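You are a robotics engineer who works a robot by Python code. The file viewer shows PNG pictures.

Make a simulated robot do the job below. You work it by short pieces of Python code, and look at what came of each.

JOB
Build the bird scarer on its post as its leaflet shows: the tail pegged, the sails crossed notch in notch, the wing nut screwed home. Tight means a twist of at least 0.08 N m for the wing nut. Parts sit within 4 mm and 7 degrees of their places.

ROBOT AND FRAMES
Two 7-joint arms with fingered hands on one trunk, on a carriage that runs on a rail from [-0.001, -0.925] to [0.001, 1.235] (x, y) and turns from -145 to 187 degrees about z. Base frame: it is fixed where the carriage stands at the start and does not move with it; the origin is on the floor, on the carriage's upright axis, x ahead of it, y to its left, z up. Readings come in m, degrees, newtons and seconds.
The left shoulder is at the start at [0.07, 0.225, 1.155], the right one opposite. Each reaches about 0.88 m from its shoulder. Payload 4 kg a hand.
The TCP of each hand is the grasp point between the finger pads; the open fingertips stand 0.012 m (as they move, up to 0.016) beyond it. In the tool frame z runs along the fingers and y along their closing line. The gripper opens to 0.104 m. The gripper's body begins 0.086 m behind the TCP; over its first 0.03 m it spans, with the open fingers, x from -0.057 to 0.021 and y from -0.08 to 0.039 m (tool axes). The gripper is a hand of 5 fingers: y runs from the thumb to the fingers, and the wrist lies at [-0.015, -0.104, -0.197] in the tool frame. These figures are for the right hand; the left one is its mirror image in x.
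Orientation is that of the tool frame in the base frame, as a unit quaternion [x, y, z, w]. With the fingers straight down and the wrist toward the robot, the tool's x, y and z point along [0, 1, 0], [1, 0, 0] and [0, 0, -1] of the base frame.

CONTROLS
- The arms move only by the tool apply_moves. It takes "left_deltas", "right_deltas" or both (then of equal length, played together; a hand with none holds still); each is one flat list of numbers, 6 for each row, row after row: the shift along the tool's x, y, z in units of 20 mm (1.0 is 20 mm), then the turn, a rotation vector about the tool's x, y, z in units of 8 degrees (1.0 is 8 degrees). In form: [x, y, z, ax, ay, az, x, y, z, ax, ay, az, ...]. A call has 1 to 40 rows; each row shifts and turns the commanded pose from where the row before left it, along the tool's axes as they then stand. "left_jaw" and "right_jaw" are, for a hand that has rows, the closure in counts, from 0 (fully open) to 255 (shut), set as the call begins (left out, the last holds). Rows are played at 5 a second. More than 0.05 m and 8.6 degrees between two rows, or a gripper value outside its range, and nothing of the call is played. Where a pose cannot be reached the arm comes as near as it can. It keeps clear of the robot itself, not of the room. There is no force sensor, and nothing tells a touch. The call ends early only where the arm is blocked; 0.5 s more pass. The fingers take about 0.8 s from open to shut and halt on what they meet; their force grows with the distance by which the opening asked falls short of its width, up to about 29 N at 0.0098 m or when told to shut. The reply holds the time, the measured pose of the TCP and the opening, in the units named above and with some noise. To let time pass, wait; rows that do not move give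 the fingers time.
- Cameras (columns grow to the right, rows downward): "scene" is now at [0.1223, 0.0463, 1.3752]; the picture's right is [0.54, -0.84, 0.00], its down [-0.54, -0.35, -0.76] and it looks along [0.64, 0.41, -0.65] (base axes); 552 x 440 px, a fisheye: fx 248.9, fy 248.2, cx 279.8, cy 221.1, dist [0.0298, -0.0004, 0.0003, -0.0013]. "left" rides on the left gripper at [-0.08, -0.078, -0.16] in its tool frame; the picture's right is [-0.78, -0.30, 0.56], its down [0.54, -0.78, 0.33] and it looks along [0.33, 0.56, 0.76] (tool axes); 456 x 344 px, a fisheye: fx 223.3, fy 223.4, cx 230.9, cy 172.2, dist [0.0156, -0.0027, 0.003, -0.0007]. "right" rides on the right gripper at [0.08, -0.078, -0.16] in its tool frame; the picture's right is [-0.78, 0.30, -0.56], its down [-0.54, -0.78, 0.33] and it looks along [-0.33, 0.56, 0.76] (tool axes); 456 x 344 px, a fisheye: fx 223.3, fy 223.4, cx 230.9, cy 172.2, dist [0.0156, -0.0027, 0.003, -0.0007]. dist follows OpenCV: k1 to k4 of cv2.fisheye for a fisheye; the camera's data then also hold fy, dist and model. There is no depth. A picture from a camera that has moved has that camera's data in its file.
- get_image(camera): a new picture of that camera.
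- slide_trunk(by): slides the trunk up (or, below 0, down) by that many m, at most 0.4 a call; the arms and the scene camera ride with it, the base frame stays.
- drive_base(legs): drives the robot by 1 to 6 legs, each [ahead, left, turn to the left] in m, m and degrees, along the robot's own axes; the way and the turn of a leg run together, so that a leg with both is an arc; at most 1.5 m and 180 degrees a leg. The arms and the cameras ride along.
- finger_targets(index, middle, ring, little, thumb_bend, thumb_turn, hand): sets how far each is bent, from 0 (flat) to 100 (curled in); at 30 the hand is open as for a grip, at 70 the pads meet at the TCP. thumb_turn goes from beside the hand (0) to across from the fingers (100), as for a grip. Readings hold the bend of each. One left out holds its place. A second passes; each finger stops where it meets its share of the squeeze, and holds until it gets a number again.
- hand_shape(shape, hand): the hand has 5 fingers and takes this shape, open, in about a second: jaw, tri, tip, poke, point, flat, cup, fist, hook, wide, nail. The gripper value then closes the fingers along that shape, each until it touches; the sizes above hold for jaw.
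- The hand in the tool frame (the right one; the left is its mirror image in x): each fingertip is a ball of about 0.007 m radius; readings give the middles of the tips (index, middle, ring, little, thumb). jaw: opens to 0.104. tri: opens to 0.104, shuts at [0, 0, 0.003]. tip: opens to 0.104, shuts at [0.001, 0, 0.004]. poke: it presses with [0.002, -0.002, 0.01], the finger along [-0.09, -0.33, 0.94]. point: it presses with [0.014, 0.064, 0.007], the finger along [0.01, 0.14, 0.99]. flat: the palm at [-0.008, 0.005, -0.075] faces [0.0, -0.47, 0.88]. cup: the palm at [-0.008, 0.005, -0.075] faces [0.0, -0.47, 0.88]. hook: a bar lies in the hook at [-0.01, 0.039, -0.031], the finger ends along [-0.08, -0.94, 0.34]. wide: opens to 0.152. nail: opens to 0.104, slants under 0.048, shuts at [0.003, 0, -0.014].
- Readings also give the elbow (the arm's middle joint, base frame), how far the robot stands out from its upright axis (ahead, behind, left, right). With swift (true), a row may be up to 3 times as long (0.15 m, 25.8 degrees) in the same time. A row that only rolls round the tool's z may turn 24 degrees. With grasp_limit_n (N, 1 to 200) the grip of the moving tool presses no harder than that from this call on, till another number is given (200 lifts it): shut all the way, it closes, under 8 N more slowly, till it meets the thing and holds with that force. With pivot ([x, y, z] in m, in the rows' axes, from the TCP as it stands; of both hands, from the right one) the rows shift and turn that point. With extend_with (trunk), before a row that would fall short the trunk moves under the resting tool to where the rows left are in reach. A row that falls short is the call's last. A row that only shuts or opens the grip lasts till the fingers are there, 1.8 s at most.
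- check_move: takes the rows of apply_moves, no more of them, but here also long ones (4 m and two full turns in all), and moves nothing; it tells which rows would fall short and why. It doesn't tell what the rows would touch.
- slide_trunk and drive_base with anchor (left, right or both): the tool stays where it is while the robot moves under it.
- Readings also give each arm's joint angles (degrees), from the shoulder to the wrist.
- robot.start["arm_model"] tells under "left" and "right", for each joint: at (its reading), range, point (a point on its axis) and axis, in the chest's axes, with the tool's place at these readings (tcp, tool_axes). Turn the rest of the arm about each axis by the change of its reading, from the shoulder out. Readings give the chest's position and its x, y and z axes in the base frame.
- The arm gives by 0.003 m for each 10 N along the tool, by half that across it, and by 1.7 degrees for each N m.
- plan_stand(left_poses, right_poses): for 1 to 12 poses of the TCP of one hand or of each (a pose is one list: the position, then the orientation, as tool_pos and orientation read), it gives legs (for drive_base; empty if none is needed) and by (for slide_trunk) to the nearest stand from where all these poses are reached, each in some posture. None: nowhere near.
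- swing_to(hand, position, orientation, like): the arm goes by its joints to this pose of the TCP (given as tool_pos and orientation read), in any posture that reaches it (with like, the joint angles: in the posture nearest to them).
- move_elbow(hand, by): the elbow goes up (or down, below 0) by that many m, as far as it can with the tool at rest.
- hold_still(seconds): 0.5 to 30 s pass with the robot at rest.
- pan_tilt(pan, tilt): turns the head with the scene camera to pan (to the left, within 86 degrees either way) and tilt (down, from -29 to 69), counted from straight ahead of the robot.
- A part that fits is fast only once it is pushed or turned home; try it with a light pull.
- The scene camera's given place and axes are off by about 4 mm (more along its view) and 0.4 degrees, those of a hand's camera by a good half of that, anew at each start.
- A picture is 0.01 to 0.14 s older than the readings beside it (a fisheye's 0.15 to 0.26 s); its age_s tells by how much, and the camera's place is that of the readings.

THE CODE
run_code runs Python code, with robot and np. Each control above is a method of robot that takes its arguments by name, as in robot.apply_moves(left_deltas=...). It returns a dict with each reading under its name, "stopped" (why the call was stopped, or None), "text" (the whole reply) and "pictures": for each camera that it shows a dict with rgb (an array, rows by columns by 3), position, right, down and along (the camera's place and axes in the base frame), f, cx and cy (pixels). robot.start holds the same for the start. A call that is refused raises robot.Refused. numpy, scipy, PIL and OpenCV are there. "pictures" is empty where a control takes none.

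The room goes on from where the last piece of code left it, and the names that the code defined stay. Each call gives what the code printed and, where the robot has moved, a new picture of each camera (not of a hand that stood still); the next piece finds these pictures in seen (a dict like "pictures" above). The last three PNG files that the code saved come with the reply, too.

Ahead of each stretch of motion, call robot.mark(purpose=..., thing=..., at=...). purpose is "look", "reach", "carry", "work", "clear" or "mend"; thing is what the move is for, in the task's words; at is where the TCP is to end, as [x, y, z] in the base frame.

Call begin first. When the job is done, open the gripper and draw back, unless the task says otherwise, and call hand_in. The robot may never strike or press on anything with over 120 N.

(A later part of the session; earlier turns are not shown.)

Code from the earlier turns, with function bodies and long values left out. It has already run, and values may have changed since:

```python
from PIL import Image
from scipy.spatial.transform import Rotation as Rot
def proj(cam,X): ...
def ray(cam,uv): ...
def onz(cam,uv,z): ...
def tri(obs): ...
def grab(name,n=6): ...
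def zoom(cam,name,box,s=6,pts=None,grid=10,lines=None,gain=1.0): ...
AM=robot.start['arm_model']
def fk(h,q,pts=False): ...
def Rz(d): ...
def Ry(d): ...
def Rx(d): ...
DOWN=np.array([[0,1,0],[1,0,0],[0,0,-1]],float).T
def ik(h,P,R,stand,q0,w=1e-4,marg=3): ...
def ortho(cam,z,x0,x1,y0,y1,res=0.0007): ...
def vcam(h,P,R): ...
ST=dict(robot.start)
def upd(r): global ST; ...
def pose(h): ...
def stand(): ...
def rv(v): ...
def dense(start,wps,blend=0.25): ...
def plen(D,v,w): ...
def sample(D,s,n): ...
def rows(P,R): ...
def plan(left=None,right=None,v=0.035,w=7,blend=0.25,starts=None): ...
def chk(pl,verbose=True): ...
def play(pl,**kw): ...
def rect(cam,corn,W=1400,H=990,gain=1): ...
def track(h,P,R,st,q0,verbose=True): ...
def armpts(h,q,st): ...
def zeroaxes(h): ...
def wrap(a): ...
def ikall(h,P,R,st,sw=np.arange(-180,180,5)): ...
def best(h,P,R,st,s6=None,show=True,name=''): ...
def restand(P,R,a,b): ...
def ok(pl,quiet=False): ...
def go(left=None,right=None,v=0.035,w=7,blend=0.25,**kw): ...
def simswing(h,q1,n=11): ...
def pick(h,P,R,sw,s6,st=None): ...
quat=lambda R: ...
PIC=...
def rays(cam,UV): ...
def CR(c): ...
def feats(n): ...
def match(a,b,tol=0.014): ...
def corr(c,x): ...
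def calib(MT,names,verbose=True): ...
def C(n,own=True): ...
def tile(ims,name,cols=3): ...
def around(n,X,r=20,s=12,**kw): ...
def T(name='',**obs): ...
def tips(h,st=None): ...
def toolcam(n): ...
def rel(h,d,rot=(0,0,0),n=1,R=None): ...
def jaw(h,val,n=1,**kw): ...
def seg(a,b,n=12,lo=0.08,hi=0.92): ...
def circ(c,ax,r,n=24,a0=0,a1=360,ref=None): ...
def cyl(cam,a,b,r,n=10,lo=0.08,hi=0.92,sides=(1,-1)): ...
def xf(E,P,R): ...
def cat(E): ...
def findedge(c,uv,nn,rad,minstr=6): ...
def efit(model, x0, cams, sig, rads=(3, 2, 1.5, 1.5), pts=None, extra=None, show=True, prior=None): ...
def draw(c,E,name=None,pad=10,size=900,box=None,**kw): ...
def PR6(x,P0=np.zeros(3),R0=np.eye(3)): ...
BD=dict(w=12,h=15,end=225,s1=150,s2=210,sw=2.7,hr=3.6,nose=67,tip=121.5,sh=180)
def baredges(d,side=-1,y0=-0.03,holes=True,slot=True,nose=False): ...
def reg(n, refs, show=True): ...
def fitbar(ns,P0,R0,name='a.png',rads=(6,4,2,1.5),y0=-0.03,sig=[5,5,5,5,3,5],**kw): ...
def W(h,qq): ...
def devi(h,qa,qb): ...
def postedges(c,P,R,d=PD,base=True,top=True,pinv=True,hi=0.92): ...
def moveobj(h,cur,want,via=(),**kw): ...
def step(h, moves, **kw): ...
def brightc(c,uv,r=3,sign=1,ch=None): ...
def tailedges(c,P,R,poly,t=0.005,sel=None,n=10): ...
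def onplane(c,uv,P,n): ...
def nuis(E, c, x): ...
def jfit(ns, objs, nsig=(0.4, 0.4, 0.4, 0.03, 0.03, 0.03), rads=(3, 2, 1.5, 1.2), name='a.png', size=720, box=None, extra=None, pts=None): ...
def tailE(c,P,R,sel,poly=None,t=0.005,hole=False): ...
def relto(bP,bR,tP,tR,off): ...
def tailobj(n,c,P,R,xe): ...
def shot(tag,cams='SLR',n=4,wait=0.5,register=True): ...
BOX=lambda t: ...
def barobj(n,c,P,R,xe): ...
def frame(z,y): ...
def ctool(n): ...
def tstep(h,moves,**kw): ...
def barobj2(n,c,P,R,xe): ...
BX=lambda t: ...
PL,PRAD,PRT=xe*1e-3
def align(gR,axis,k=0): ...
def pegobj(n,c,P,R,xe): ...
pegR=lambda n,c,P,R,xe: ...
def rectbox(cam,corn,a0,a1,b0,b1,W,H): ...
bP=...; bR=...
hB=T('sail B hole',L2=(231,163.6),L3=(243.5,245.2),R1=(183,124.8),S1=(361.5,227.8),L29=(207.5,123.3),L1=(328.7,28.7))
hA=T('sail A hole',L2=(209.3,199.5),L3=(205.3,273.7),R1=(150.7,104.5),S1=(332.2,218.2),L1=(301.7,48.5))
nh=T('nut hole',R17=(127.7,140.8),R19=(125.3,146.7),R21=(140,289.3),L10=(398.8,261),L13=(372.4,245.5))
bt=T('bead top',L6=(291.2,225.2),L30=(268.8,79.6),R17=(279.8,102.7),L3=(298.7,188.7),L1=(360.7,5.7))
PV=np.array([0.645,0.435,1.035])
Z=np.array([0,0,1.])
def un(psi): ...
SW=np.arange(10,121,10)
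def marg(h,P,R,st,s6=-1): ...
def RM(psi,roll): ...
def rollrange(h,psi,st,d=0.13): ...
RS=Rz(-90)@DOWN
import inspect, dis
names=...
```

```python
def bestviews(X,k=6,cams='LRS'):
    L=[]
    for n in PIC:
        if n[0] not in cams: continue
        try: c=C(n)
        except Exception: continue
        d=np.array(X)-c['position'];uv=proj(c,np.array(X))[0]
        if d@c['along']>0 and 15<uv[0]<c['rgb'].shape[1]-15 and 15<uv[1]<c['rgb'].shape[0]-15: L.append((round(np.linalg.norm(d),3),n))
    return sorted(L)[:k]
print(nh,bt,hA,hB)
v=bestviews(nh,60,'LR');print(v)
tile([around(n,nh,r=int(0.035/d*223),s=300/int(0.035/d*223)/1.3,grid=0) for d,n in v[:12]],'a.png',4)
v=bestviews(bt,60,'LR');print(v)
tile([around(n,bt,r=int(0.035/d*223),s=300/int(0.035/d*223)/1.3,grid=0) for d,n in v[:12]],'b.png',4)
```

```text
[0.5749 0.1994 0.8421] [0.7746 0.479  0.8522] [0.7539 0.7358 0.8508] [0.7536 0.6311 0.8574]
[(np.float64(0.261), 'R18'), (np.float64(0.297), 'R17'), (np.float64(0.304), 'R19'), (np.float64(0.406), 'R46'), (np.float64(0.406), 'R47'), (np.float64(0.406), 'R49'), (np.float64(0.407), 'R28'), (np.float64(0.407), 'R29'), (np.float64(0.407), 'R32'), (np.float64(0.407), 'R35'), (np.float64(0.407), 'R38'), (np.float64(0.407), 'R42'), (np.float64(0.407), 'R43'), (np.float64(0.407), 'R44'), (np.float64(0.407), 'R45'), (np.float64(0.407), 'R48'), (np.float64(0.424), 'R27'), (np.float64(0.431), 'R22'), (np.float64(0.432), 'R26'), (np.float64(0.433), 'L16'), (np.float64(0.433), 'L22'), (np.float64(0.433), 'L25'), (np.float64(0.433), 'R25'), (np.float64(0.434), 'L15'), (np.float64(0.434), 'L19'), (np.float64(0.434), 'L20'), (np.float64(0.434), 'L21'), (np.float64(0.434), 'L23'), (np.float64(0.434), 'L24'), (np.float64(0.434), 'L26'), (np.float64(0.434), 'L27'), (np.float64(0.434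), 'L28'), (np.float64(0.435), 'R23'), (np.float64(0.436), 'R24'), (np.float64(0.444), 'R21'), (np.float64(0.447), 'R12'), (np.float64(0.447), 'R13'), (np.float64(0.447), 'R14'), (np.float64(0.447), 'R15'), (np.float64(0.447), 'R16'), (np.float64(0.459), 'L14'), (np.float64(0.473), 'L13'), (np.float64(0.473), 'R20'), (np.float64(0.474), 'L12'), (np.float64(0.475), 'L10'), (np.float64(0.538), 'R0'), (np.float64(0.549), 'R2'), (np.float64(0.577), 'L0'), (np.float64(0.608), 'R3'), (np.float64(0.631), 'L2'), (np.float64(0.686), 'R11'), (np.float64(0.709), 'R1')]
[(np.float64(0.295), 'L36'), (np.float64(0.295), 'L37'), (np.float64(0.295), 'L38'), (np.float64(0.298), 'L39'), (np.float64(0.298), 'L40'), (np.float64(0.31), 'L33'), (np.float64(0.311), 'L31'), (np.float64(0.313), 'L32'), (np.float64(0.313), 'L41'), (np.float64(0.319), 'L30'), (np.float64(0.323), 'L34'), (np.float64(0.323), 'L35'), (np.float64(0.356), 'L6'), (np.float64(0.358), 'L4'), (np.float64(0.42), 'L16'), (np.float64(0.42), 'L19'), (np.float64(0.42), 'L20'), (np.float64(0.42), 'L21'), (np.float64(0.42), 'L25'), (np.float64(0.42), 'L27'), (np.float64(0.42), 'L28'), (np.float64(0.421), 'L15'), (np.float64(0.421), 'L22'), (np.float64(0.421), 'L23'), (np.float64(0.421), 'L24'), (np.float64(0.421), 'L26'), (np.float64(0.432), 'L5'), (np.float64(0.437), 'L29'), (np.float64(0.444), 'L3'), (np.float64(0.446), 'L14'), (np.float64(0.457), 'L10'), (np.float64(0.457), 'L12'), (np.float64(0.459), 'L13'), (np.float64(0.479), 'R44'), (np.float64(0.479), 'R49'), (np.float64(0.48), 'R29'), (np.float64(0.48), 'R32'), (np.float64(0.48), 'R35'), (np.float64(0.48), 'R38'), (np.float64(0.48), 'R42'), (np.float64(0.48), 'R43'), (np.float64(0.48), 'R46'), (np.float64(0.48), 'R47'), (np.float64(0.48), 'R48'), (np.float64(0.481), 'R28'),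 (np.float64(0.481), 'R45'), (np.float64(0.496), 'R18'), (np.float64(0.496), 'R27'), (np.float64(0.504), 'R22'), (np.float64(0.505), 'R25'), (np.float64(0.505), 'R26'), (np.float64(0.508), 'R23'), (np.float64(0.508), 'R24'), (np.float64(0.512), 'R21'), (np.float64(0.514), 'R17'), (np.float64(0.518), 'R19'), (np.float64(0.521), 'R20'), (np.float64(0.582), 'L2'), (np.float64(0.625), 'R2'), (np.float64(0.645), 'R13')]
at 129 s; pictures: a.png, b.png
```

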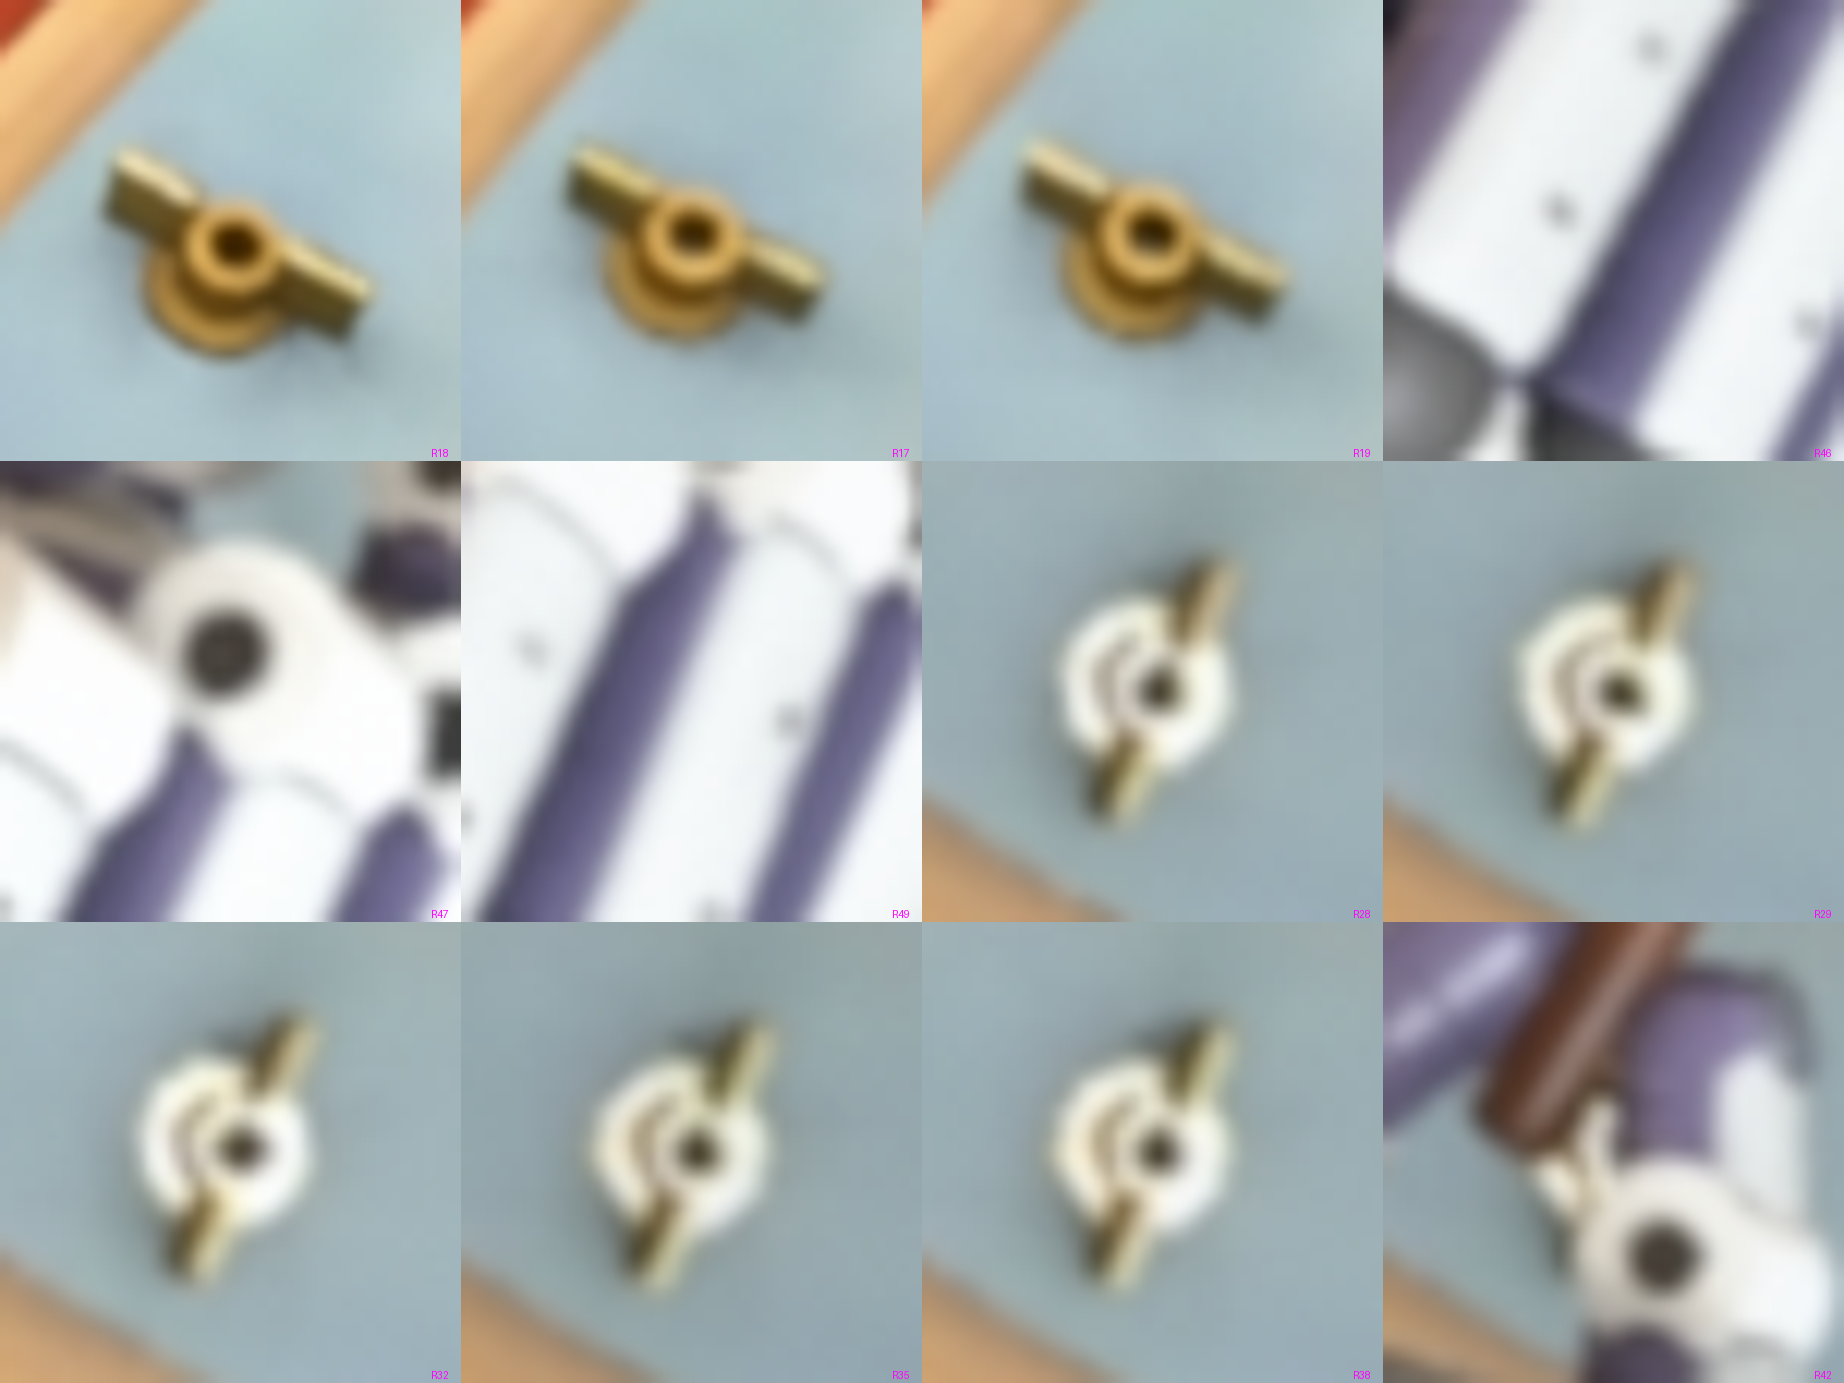

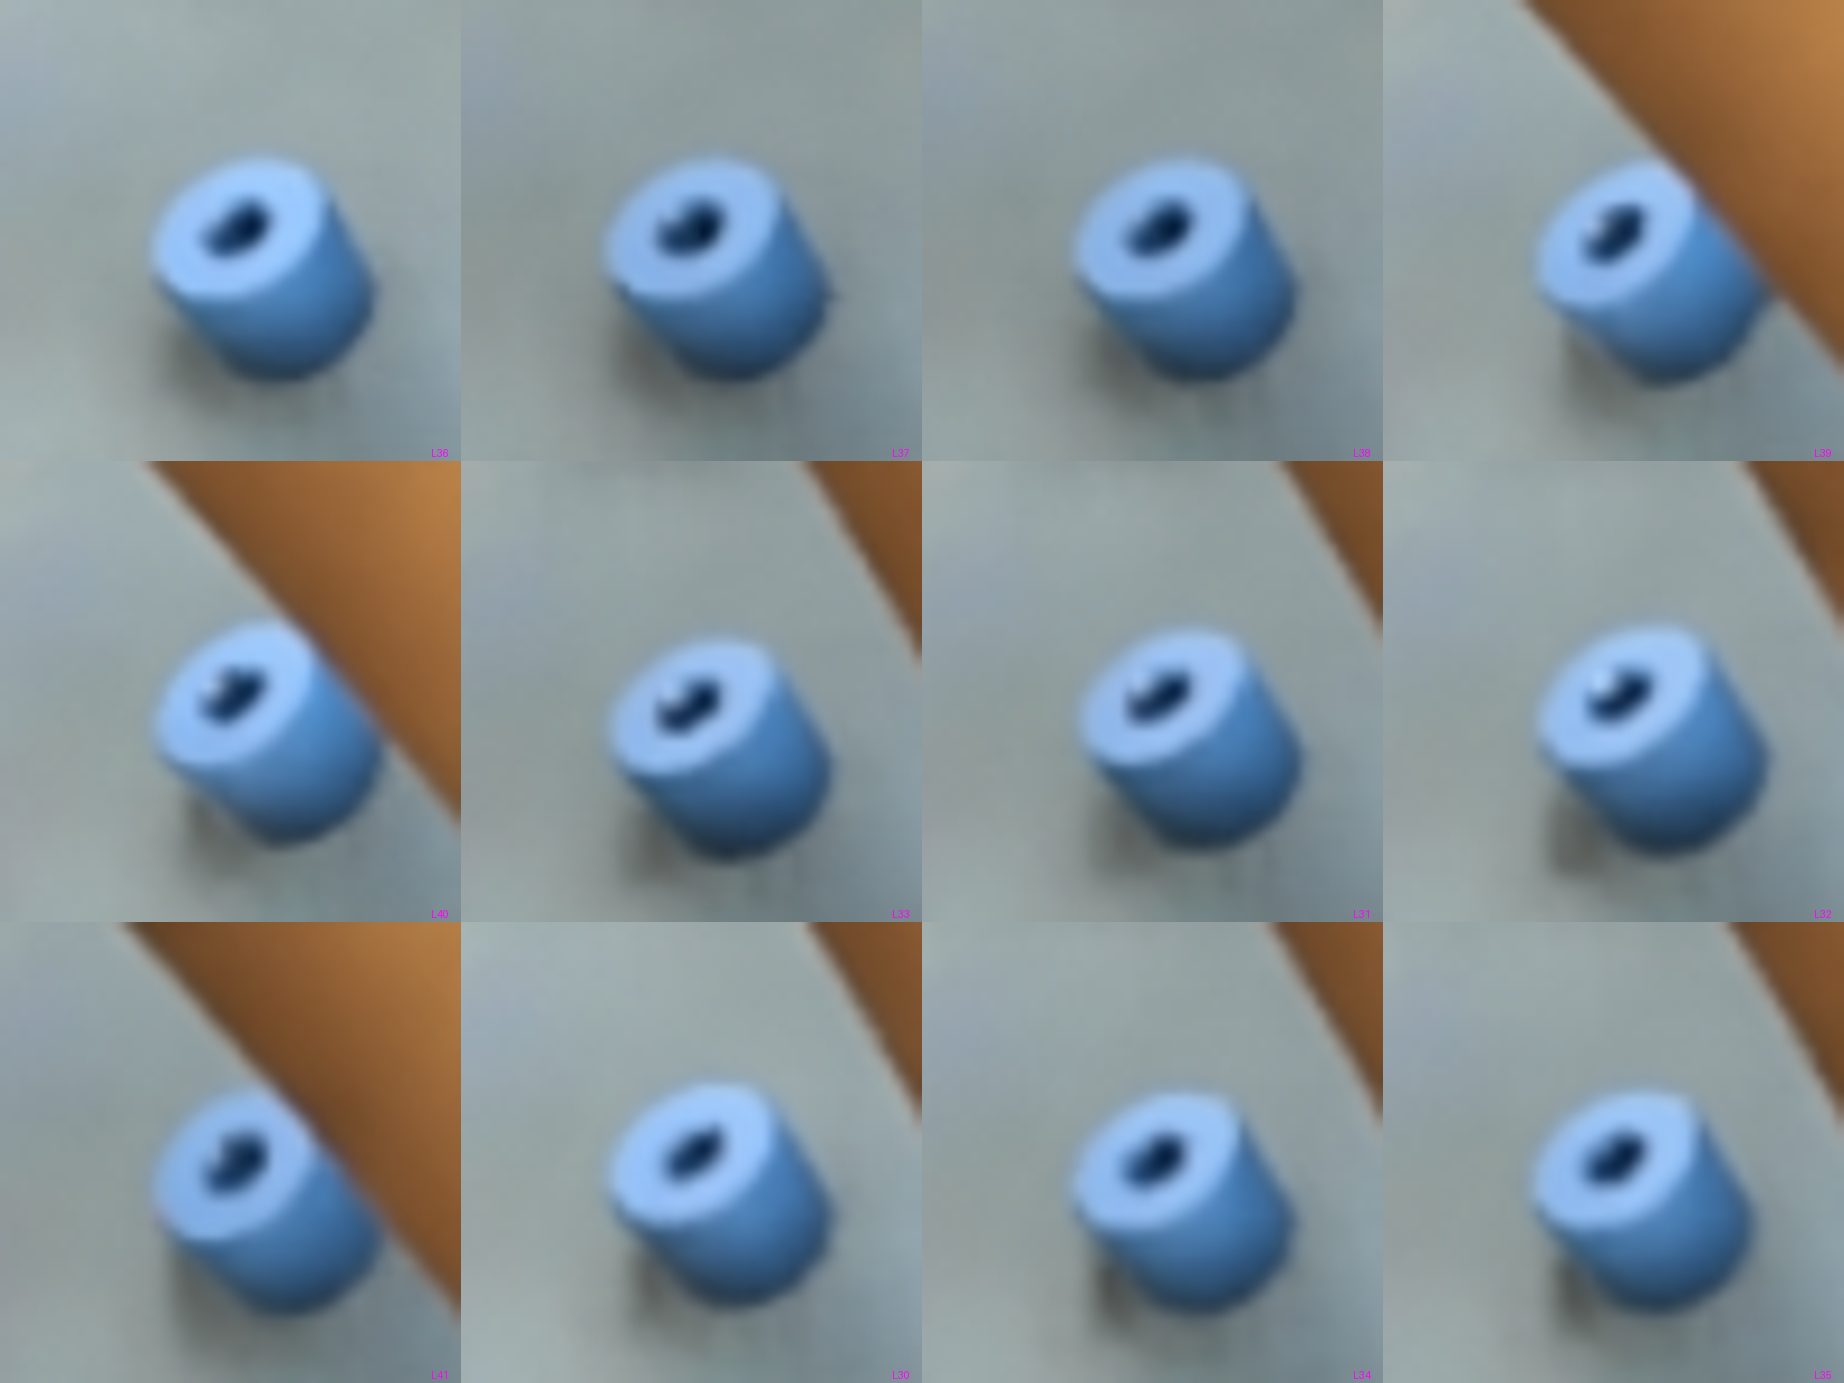

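```python
print(PV,SW)
import time
def Lposes(psi):
    u,n=un(psi)
    return {'bead':([0.7746,0.479,0.847],Rz(-75)@DOWN),'A':([0.783,0.7358,0.857],RS),'B':([0.783,0.631,0.857],RS),
     'mb':(PV+u*0.09,RM(psi,0)),'mb0':(PV+u*0.15,RM(psi,0)),'mA':(PV+u*0.11+n*0.029,RM(psi,0)),'mB':(PV+u*0.11+Z*0.029,RM(psi,90)),'mB0':(PV+u*0.16+Z*0.029,RM(psi,90))}
t0=time.time()
for psi in (35,45):
    LP=Lposes(psi);res=[]
    for y in (0.5,0.6,0.7,0.8):
        for hd in (-15,-25,-35):
            for zc in (1.08,1.155):
                m=[marg('left',P,R,(y,hd,zc)) for P,R in LP.values()];res.append((min(m),y,hd,zc,np.round(m)))
    res.sort(key=lambda a:-a[0]);print(psi,list(LP))
    for r in res[:8]: print(' ',r[1:4],r[4])
print(time.time()-t0)
```

```text
[0.645 0.435 1.035] [ 10  20  30  40  50  60  70  80  90 100 110 120]
35 ['bead', 'A', 'B', 'mb', 'mb0', 'mA', 'mB', 'mB0']
  (0.6, -25, 1.155) [32. 25. 27. 30. 27. 32. 32. 26.]
  (0.5, -35, 1.155) [57. 26. 40. 27. 23. 30. 29. 26.]
  (0.7, -35, 1.155) [33. 43. 41. 30. 25. 26. 29. 21.]
  (0.6, -35, 1.155) [51. 40. 43. 28. 21. 29. 26. 21.]
  (0.6, -25, 1.08) [38. 32. 33. 27. 18. 28. 31. 24.]
  (0.7, -35, 1.08) [38. 41. 43. 27. 17. 26. 27. 20.]
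  (0.5, -35, 1.08) [52. 28. 37. 19. 15. 23. 27. 25.]
  (0.6, -35, 1.08) [55. 36. 41. 20. 13. 22. 25. 19.]
45 ['bead', 'A', 'B', 'mb', 'mb0', 'mA', 'mB', 'mB0']
  (0.6, -25, 1.155) [32. 25. 27. 29. 20. 28. 22. 14.]
  (0.5, -35, 1.155) [57. 26. 40. 20. 15. 22. 18. 13.]
  (0.6, -25, 1.08) [38. 32. 33. 21. 12. 20. 20. 12.]
  (0.7, -35, 1.155) [33. 43. 41. 31. 21. 29. 20. 11.]
  (0.7, -35, 1.08) [38. 41. 43. 23. 13. 21. 18.  9.]
  (0.6, -35, 1.155) [51. 40. 43. 23. 15. 23. 16.  9.]
  (0.6, -35, 1.08) [55. 36. 41. 15.  6. 14. 14.  7.]
  (0.5, -35, 1.08) [52. 28. 37. 12.  6. 13. 16. 12.]
0.6857850551605225
at 129 s; pictures: none, as the robot has not moved
```

```python
SW2=np.arange(-10,131,10)
def rollm(h,psi,st,d=0.125,rolls=np.arange(-210,121,15)):
    u,n=un(psi);out=[]
    for r in rolls:
        o=[a for a in ikall(h,PV+u*d+Z*0.004,RM(psi,r),st,SW2) if a[2][1]<85 and a[2][5]<0]
        if o:
            b=max(o,key=lambda a:a[0]);out.append((b[0],b[2][6],b[1],b[2][5]))
        else: out.append((-1,0,0,0))
    return np.array(out)
rolls=np.arange(-210,121,15)
t0=time.time()
for psi in (35,45,60,75,90):
    res=[]
    for y in (0.4,0.6,0.8,1.0,1.2):
        for hd in (-50,-37,-25,-12,0):
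            for zc in (1.155,1.3):
                o=rollm('right',psi,(y,hd,zc));m=o[:,0]
                sc=[(m[i:i+13].min() if abs(np.diff(o[i:i+13,1])).max()<90 else -1) for i in range(len(m)-12)]
                i=int(np.argmax(sc));res.append((round(sc[i]),y,hd,zc,rolls[i]))
    res.sort(key=lambda a:-a[0]);print(psi,[tuple(map(float,r)) for r in res[:7]],'at L stand',[tuple(map(float,r)) for r in res if r[1]==0.6 and r[2]==-25])
print(time.time()-t0)
```

```text
35 [(47.0, 1.2, -25.0, 1.155, -180.0), (37.0, 1.2, -25.0, 1.3, -210.0), (33.0, 1.0, -25.0, 1.155, -165.0), (33.0, 1.2, -37.0, 1.155, -180.0), (32.0, 1.0, -12.0, 1.3, -165.0), (31.0, 1.0, -25.0, 1.3, -180.0), (31.0, 1.0, 0.0, 1.3, -165.0)] at L stand [(-1.0, 0.6, -25.0, 1.155, -210.0), (-1.0, 0.6, -25.0, 1.3, -210.0)]
45 [(41.0, 1.0, -25.0, 1.3, -180.0), (37.0, 1.0, -37.0, 1.155, -180.0), (37.0, 1.0, -25.0, 1.155, -165.0), (36.0, 1.0, -12.0, 1.3, -180.0), (31.0, 1.0, -37.0, 1.3, -195.0), (26.0, 0.8, -25.0, 1.155, -180.0), (26.0, 0.8, -12.0, 1.3, -165.0)] at L stand [(-1.0, 0.6, -25.0, 1.155, -210.0), (-1.0, 0.6, -25.0, 1.3, -210.0)]
60 [(33.0, 0.8, -25.0, 1.3, -180.0), (30.0, 0.8, -37.0, 1.155, -180.0), (28.0, 0.8, -37.0, 1.3, -180.0), (23.0, 0.8, -25.0, 1.155, -210.0), (22.0, 0.6, 0.0, 1.3, -165.0), (20.0, 0.6, -12.0, 1.3, -180.0), (20.0, 1.0, 0.0, 1.155, -210.0)] at L stand [(15.0, 0.6, -25.0, 1.155, -165.0), (14.0, 0.6, -25.0, 1.3, -180.0)]
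75 [(30.0, 1.0, -12.0, 1.155, -180.0), (29.0, 1.0, -25.0, 1.155, -210.0), (28.0, 0.8, -50.0, 1.155, -180.0), (26.0, 0.6, -25.0, 1.3, -180.0), (26.0, 1.0, 0.0, 1.155, -165.0), (22.0, 0.6, -25.0, 1.155, -180.0), (18.0, 0.4, 0.0, 1.155, -165.0)] at L stand [(26.0, 0.6, -25.0, 1.3, -180.0), (22.0, 0.6, -25.0, 1.155, -180.0)]
90 [(24.0, 0.8, -25.0, 1.155, -60.0), (22.0, 0.4, -12.0, 1.155, -165.0), (21.0, 0.4, -12.0, 1.3, -180.0), (17.0, 0.6, -50.0, 1.155, -165.0), (16.0, 0.8, -50.0, 1.155, -105.0), (13.0, 0.4, 0.0, 1.155, -210.0), (12.0, 0.4, -25.0, 1.155, -165.0)] at L stand [(-1.0, 0.6, -25.0, 1.155, -210.0), (-1.0, 0.6, -25.0, 1.3, -210.0)]
11.530064582824707
at 129 s; pictures: none, as the robot has not moved
```

```python
PA=np.array([0.6453,0.4351,0])
Pr,Rr=pose('right');Pl,Rl=pose('left')
PSI=40
wr=[(PA+Rz(a)@(Pr-PA),Rz(a)@Rr) for a in np.arange(2,PSI+1,2)]
SL=(0.62,-28,1.15)
Pe,Re=restand([0.7746,0.50,0.935],Rz(-80)@DOWN,SL,stand());print(Pe,Rot.from_matrix(Re@DOWN.T).as_rotvec(degrees=True))
def sl(Ra,Rb,t): return rv(Rot.from_matrix(Rb@Ra.T).as_rotvec(degrees=True)*t)@Ra
wl=[(Pl+[-0.06,0,0.005],Rl),([0.52,0.36,1.12],sl(Rl,Re,0.25)),([0.57,0.56,1.14],sl(Rl,Re,0.6)),([0.66,0.69,1.05],sl(Rl,Re,0.9)),(Pe,Re)]
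pl=plan(left=wl,right=wr,v=0.04,w=7.5);ok(pl)
def handpts(h,P,R):
    s=1 if h=='right' else -1
    L=np.array([[0,0,0.01],[-0.04*s,0.03,-0.05],[0.01*s,0.04,-0.06],[0,-0.045,-0.07],[-0.02*s,-0.03,-0.11],[-0.015*s,-0.104,-0.197],[0.08*s,-0.078,-0.16]])
    return P+L@R.T
for i in range(0,len(pl['left'][0]),2):
    A_=handpts('left',pl['left'][0][i],pl['left'][1][i]);B_=handpts('right',pl['right'][0][i],pl['right'][1][i])
    a=np.degrees(np.arctan2(*(pl['right'][0][i]-PA)[:2][::-1]))+90;u,n=un(a)
    bar=PV+np.linspace(-0.225,0.122,40)[:,None]*u
    print(i,np.round(pl['left'][0][i],3),'psi',round(a),'hand-hand',round(np.linalg.norm(A_[:,None]-B_[None],axis=2).min(),3),'hand-bar',round(np.linalg.norm(A_[:,None]-bar[None],axis=2).min(),3),'margin',round(marg('left',pl['left'][0][i],pl['left'][1][i],stand())),round(marg('right',pl['right'][0][i],pl['right'][1][i],stand())))
```

```text
[0.7081 0.7271 0.935 ] [  0.    0.  -45.8]
left 20 rows ok
right 20 rows ok
0 [0.608 0.255 1.026] psi 0 hand-hand 0.058 hand-bar 0.028 margin 29 43
2 [0.563 0.256 1.031] psi 3 hand-hand 0.095 hand-bar 0.08 margin 31 45
4 [0.534 0.307 1.075] psi 7 hand-hand 0.121 hand-bar 0.122 margin 26 49
6 [0.523 0.368 1.119] psi 11 hand-hand 0.12 hand-bar 0.147 margin 15 52
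8 [0.541 0.442 1.128] psi 16 hand-hand 0.157 hand-bar 0.126 margin 14 54
10 [0.559 0.516 1.136] psi 20 hand-hand 0.215 hand-bar 0.104 margin 21 55
12 [0.587 0.584 1.123] psi 24 hand-hand 0.28 hand-bar 0.088 margin 33 55
14 [0.625 0.639 1.085] psi 29 hand-hand 0.338 hand-bar 0.113 margin 50 55
16 [0.662 0.69  1.043] psi 33 hand-hand 0.368 hand-bar 0.165 margin 55 56
18 [0.691 0.714 0.976] psi 37 hand-hand 0.39 hand-bar 0.2 margin 52 52
20 [0.708 0.727 0.935] psi 40 hand-hand 0.408 hand-bar 0.21 margin 40 47
at 129 s; pictures: scene
```

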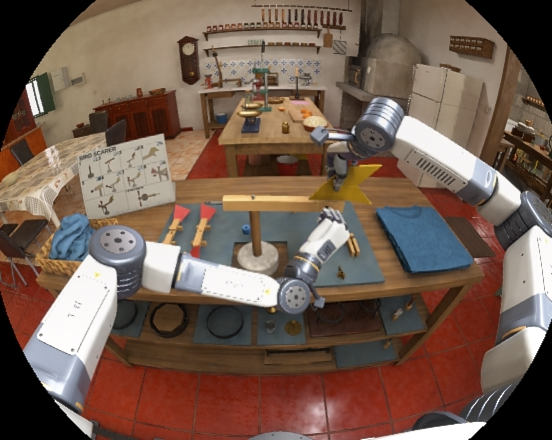

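```python
robot.mark(purpose="work",thing="body: swing it on its post so the stud faces the robot",at=[float(x) for x in wr[-1][0]])
play(pl,right_jaw=232)
shot('50')
print(ST['right_fingertips'])
```

```text
left at [0.7089 0.7279 0.9365] err mm [0.8 0.8 1.5] deg [ 0.4  0.  -0.3] w 0.0 q [  94.   31. -107.   41.  133.  -58.  -53.]
right at [0.7717 0.283  1.0831] err mm [-0.3 -0.6 -1.8] deg [-0.2  0.1 -0.4] w 0.0079 q [ 93.  27. -70.  49.  93. -68. -24.]
S50 783 [-0.92  0.6  -0.03  0.04 -0.   -0.05] [0.35 0.2  0.27 0.01 0.01 0.01]
L50 347 [ 1.81 -0.43  1.02  0.03 -0.08 -0.07] [0.27 0.72 0.37 0.03 0.02 0.02]
R50 832 [-0.12  0.46  2.9   0.06 -0.1   0.01] [0.21 0.33 0.24 0.02 0.01 0.02]
[[0.0056, 0.0109, 0.0037], [-0.0111, 0.0115, 0.0041], [-0.027, 0.0125, 0.0006], [-0.0419, 0.0134, -0.0118], [-0.001, -0.0137, 0.0035]]
at 134 s; pictures: scene, right, left
```

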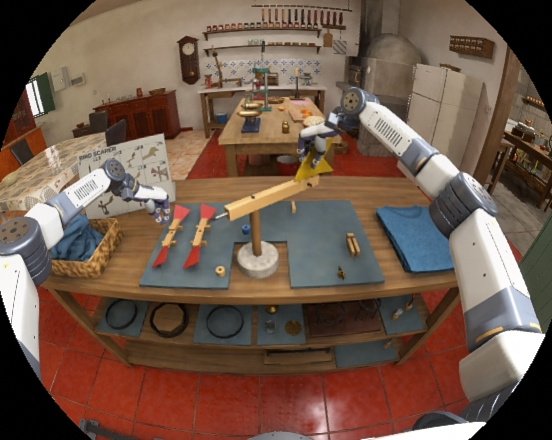

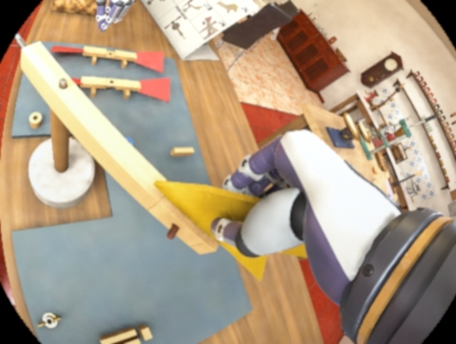

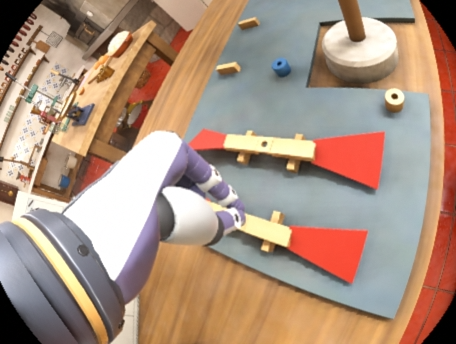

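```python
print(BD,PL)
bR0=Rz(40)@bR
def body3(n,c,P,R,xe):
    cl=R.T@(c['position']-P);w,h=.0121,.0151;E=[]
    y0,y1=0.07,-0.13
    vis={'x':np.sign(cl[0]) if abs(cl[0])>w else 0,'z':np.sign(cl[2]) if abs(cl[2])>h else 0}
    for sx in (1,-1):
        for sz in (1,-1):
            if sx==vis['x'] or sz==vis['z']: E.append(seg([sx*w,y0,sz*h],[sx*w,y1,sz*h],24,0,1))
    yn=0.075+xe[0]*1e-3
    for sx in (1,-1):
        if cl[1]>yn or sx==vis['x']: E.append(seg([sx*w,yn,-h],[sx*w,yn,h],5,.2,.8))
    for sz in (1,-1):
        if cl[1]>yn or sz==vis['z']: E.append(seg([-w,yn,sz*h],[w,yn,sz*h],5,.2,.8))
    return xf(E,P,R)
o=jfit(['S50','R50'],[(bP,bR0,(.7,.7,.7,1,1,3),body3,[0],[1])],rads=(4,3,2,1.5,1.2),name='a.png',size=900)
ims=[around('L50',hB,r=45,s=10),around('R50',bP+bR0@[0,-0.18,0],r=22,s=20)]
tile(ims,'b.png',2)
```

```text
{'w': 12.2, 'h': 15.1, 'end': 225, 's1': 150, 's2': 210, 'sw': 3, 'hr': 4, 'nose': 75, 'tip': 121.5, 'sh': 180} 0.05521645554027564
  S50 90 / 92 med 0.09;  R50 81 / 82 med 0.19;
 pose [0.6448 0.436  1.0344] [ 1.64  1.16 37.85] [-0.2]
at 134 s; pictures: a.png, b.png
```

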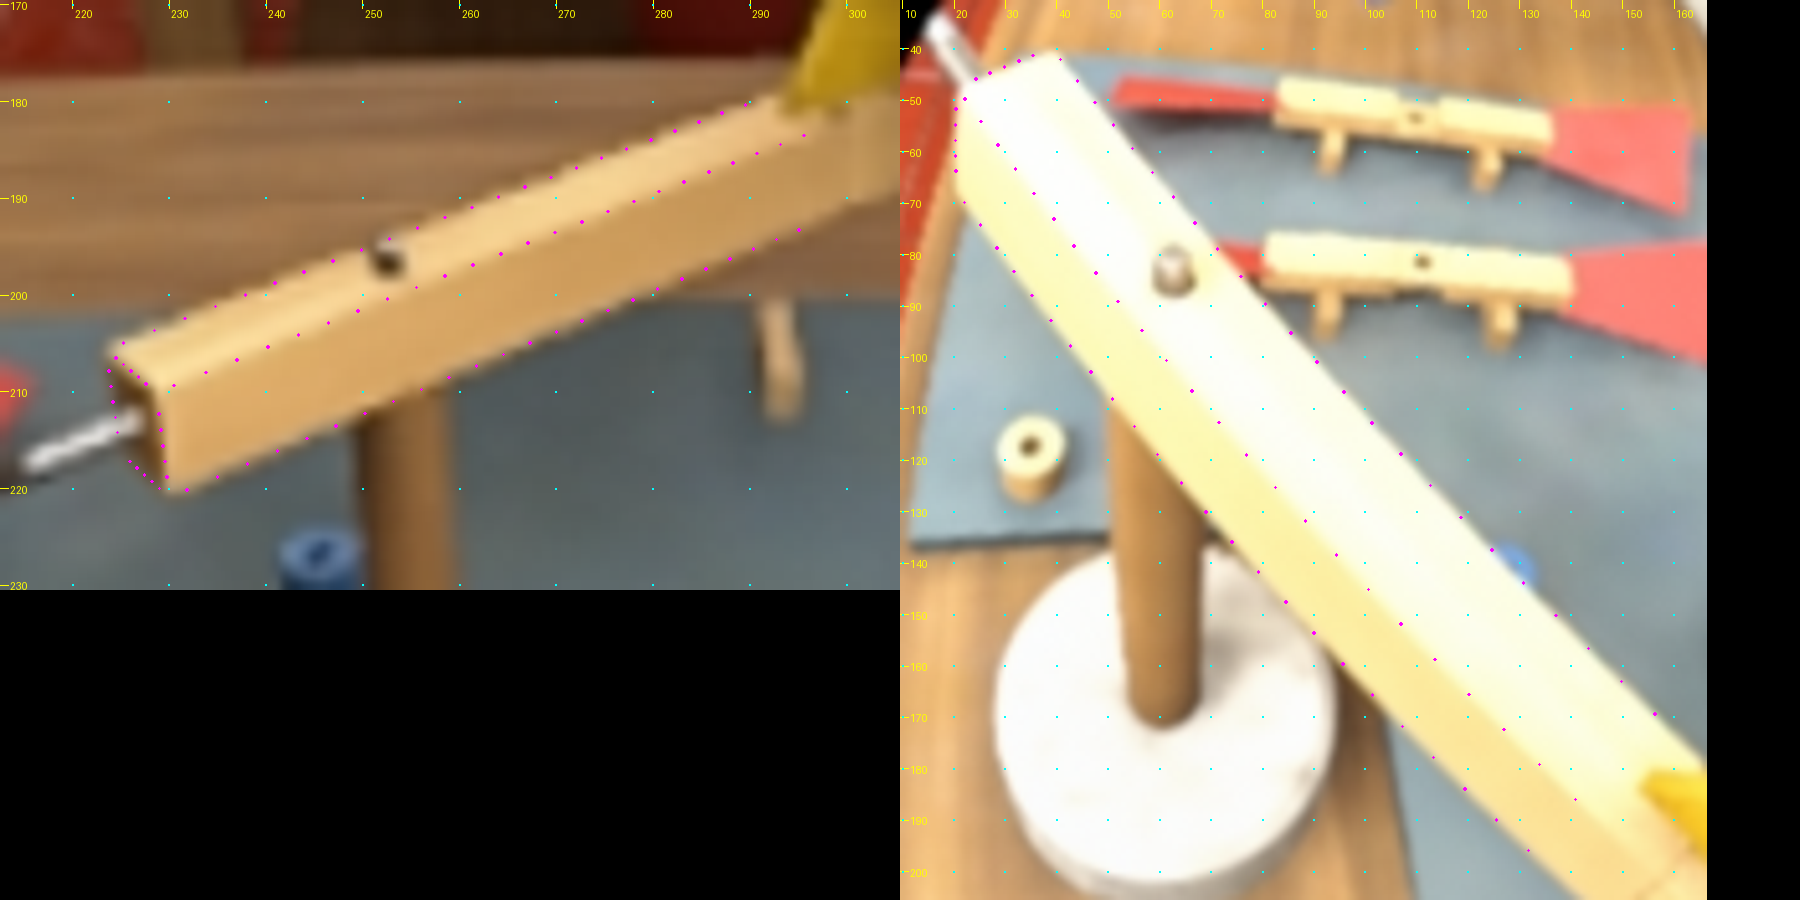

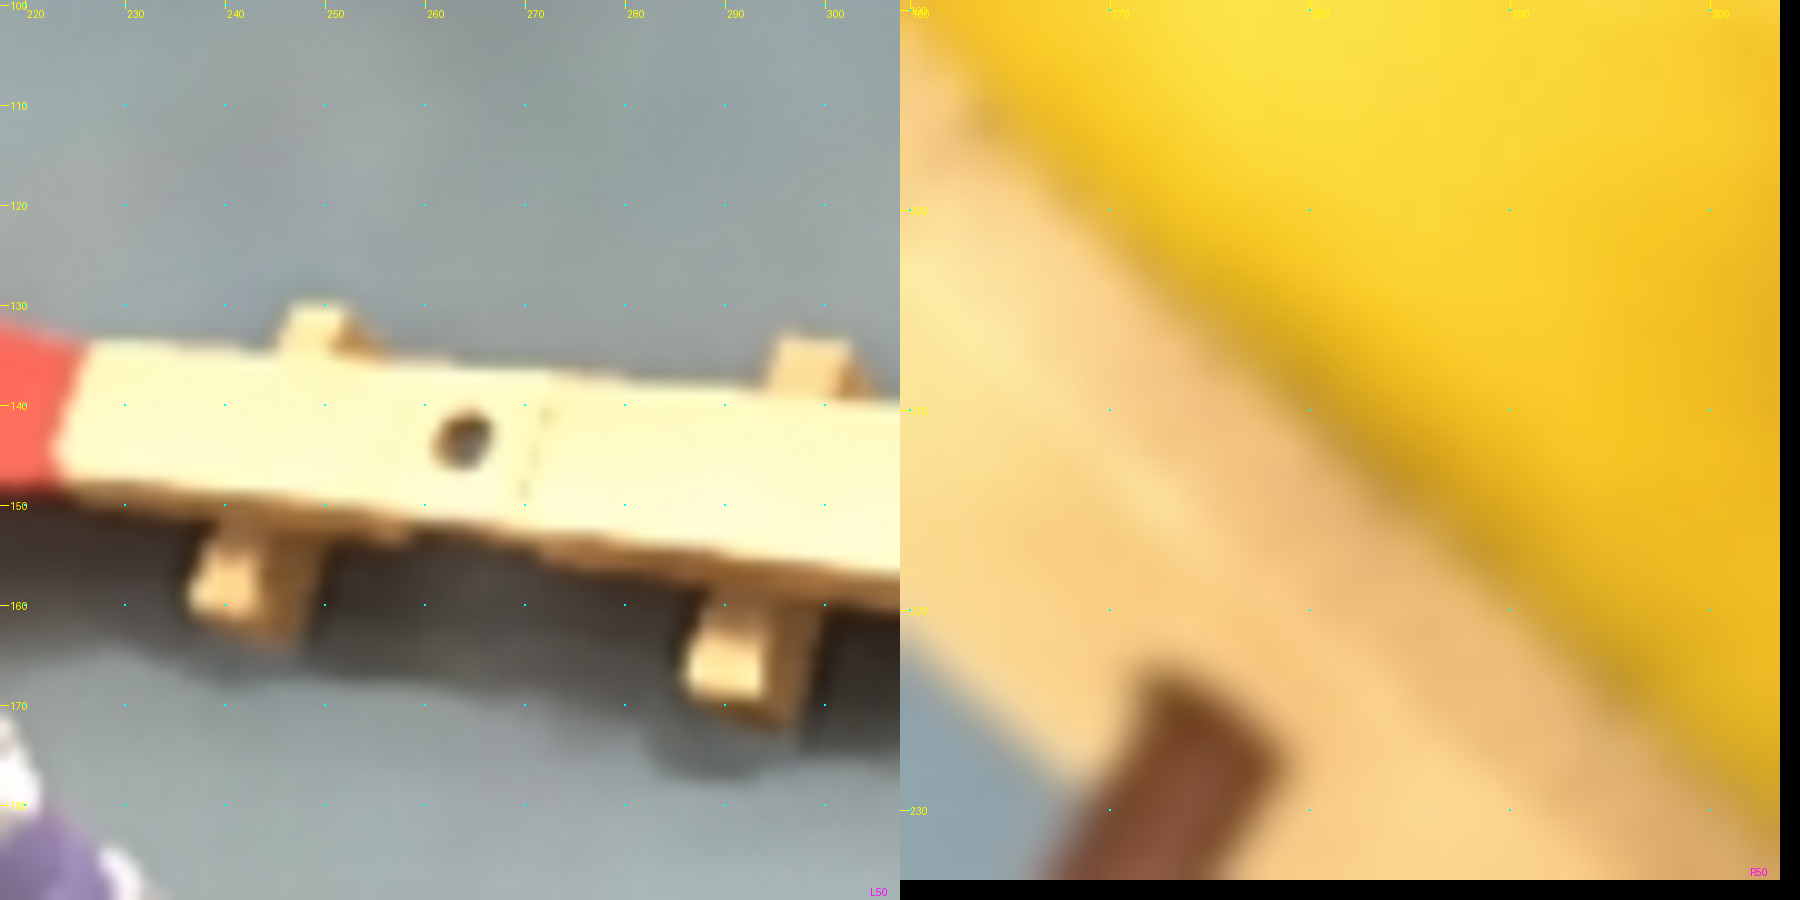

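```python
bP,bR=o[0][0],o[0][1]
u,n=un(37.85)
Pr,Rr=pose('right');RN=Rz(97.8)@DOWN
wr=[(Pr+u*0.045+Z*0.062,Rr),(Pr+u*0.06-n*0.09+Z*0.06,sl(Rr,RN,0.2)),([0.59,0.215,1.0],sl(Rr,RN,0.8)),([nh[0],nh[1],0.875],RN)]
pl=plan(right=wr,v=0.035,w=7,blend=0.2);ok(pl)
print(np.round(pl['right'][0],3))
for i in range(0,len(pl['right'][0]),2): print(round(marg('right',pl['right'][0][i],pl['right'][1][i],stand())),end=' ')
best('right',[nh[0],nh[1],0.845],RN,stand(),-1)
```

```text
right 16 rows ok
[[0.772 0.283 1.083]
 [0.767 0.289 1.093]
 [0.758 0.301 1.114]
 [0.744 0.314 1.139]
 [0.716 0.304 1.145]
 [0.688 0.288 1.144]
 [0.662 0.273 1.136]
 [0.647 0.262 1.111]
 [0.634 0.251 1.085]
 [0.62  0.24  1.058]
 [0.606 0.228 1.032]
 [0.594 0.218 1.005]
 [0.587 0.212 0.975]
 [0.583 0.208 0.944]
 [0.579 0.204 0.912]
 [0.576 0.201 0.887]
 [0.575 0.199 0.875]]
47 50 50 49 44 41 41 43 45 right  margin 32 sw 65 [ 52.  47. -48.  81.  98. -83. -69.] elbow [ 0.32 -0.04  1.01] sw range 20 125
at 134 s; pictures: scene
```

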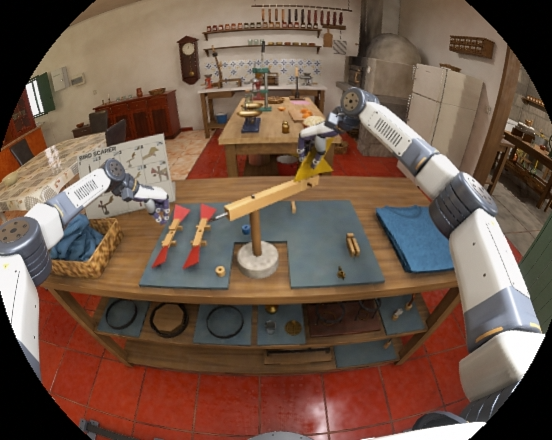

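```python
robot.mark(purpose="reach",thing="wing nut",at=[0.5749,0.1994,0.845])
play(pl,right_jaw=170)
upd(robot.hand_shape(shape='tri',hand='right'))
shot('51',wait=0.5)
print(ST['right_fingertips'])
```

```text
right at [0.5765 0.1979 0.8745] err mm [ 1.6 -1.5 -0.5] deg [ 0.2 -0.2  0.3] w 0.0322 q [ 68.  53. -70.  83. 111. -75. -69.]
S51 1199 [-1.69  0.44  0.28  0.04  0.01 -0.06] [0.31 0.16 0.25 0.01 0.01 0.01]
L51 337 [ 1.37 -0.42 -0.    0.03 -0.06 -0.07] [0.28 0.71 0.35 0.03 0.02 0.03]
R51 219 [-0.2  -0.61  3.12 -0.04 -0.1  -0.04] [0.36 0.38 0.45 0.03 0.02 0.03]
[[0.0087, 0.0574, 0.0025], [-0.0099, 0.0584, 0.0038], [-0.0257, -0.0069, -0.0563], [-0.0363, -0.0096, -0.0612], [-0.0005, -0.0593, 0.002]]
at 146 s; pictures: scene, right
```

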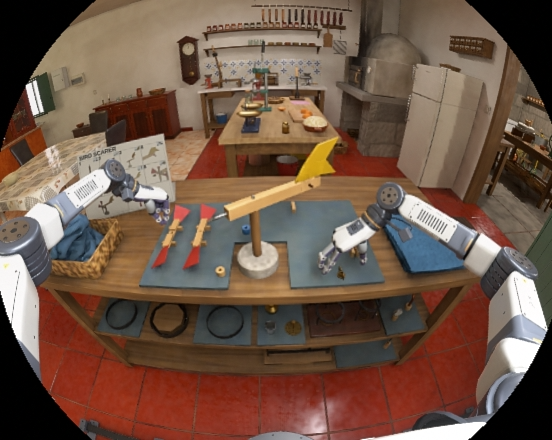

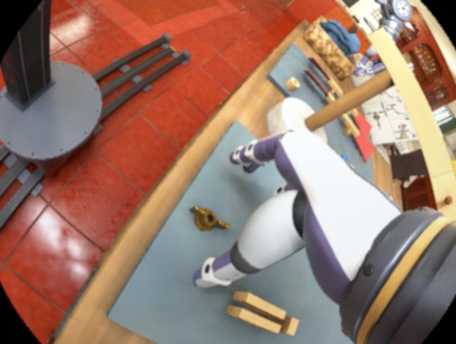

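```python
ND0=dict(rf=12,hf=2.5,rh=7.5,hh=14,ro=3.3,w0=7,w1=21,wz0=8,wz1=20.5,wt=2)
def occl_hide(E,cl,fn):
    out=[]
    for P,Tn in E:
        k=np.array([not fn(p,cl) for p in P])
        if k.any(): out.append((P[k],Tn[k]))
    return out
def nut_inside(X,d,m=0.0003):
    r=np.hypot(X[:,0],X[:,1]);z=X[:,2]
    return ((r<d['rf']-m)&(z>m)&(z<d['hf']-m))|((r<d['rh']-m)&(z>m)&(z<d['hh']-m))|((abs(X[:,0])>d['w0']+m)&(abs(X[:,0])<d['w1']-m)&(abs(X[:,1])<d['wt']-m)&(z>d['wz0']+m)&(z<d['wz1']-m))
def nutE(cl,dmm):
    d={k:v*1e-3 for k,v in dmm.items()};cam=dict(position=cl);ez=[0,0,1]
    E=[circ([0,0,0],ez,d['rf'],20,-75,75,ref=cl),circ([0,0,d['hf']],ez,d['rf'],36),circ([0,0,d['hh']],ez,d['rh'],24),circ([0,0,d['hh']],ez,d['ro'],14),circ([0,0,d['hf']],ez,d['rh'],10,-70,70,ref=cl)]
    sy=np.sign(cl[1])
    for s in (1,-1):
        a,b=s*(d['w0']+.002),s*d['w1'];t=d['wt']
        E+=[seg([a,t,d['wz1']],[b,t,d['wz1']],7),seg([a,-t,d['wz1']],[b,-t,d['wz1']],7),seg([s*.013,sy*t,d['wz0']],[b,sy*t,d['wz0']],4),seg([b,-t,d['wz1']],[b,t,d['wz1']],2,.35,.65),seg([b,sy*t,d['wz0']],[b,sy*t,d['wz1']],5,.15,.85)]
        if s*cl[0]>d['w1']: E+=[seg([b,-sy*t,d['wz0']],[b,-sy*t,d['wz1']],5,.15,.85)]
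    return E
NUTMASK={}
def nutobj(n,c,P,R,xe,d=None):
    d=dict(d or ND0)
    if len(xe): d={k:v+x for (k,v),x in zip(d.items(),xe)}
    cl=R.T@(c['position']-P);Pp,Tt=cat(nutE(cl,d))
    if n not in NUTMASK or len(NUTMASK[n])!=len(Pp):
        dm={k:v*1e-3 for k,v in d.items()};v=cl-Pp;v/=np.linalg.norm(v,axis=1,keepdims=True)
        NUTMASK[n]=~np.any([nut_inside(Pp+v*t,dm) for t in np.arange(0.0005,0.04,0.0005)],0)
    k=NUTMASK[n];return xf([(Pp[k],Tt[k])],P,R)
nP=np.array([nh[0],nh[1],0.828]);nR=Rz(7.8)
o=jfit(['R51','R18','R17','R28','R50','L16'],[(nP,nR,(1,1,.5,.05,.05,3),nutobj,[0]*10,[1,1,1,1,.7,.5,1,2,1.5,.7])],rads=(2,1.5,1.2,1.2),name='a.png',size=600)
print({k:round(v+x,1) for (k,v),x in zip(ND0.items(),o[0][2])})
print(ctool('R51')[0],pose('right')[0])
```

```text
R51 128 / 137 med 0.21;  R18 126 / 136 med 0.17;  R17 128 / 136 med 0.17;  R28 124 / 149 med 0.19;  R50 122 / 144 med 0.18;  L16 122 / 136 med 0.21;
 pose [0.5754 0.1987 0.8291] [0.01 0.01 6.69] [ 0.2 -1.5 -0.2 -1.9  0.1 -0.  -0.5 -3.6 -3.  -0.2]
{'rf': np.float64(12.2), 'hf': np.float64(1.0), 'rh': np.float64(7.3), 'hh': np.float64(12.1), 'ro': np.float64(3.4), 'w0': np.float64(7.0), 'w1': np.float64(20.5), 'wz0': np.float64(4.4), 'wz1': np.float64(17.5), 'wt': np.float64(1.8)}
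[0.575  0.1999 0.8732] [0.5766 0.1979 0.8744]
at 146 s; pictures: a.png
```

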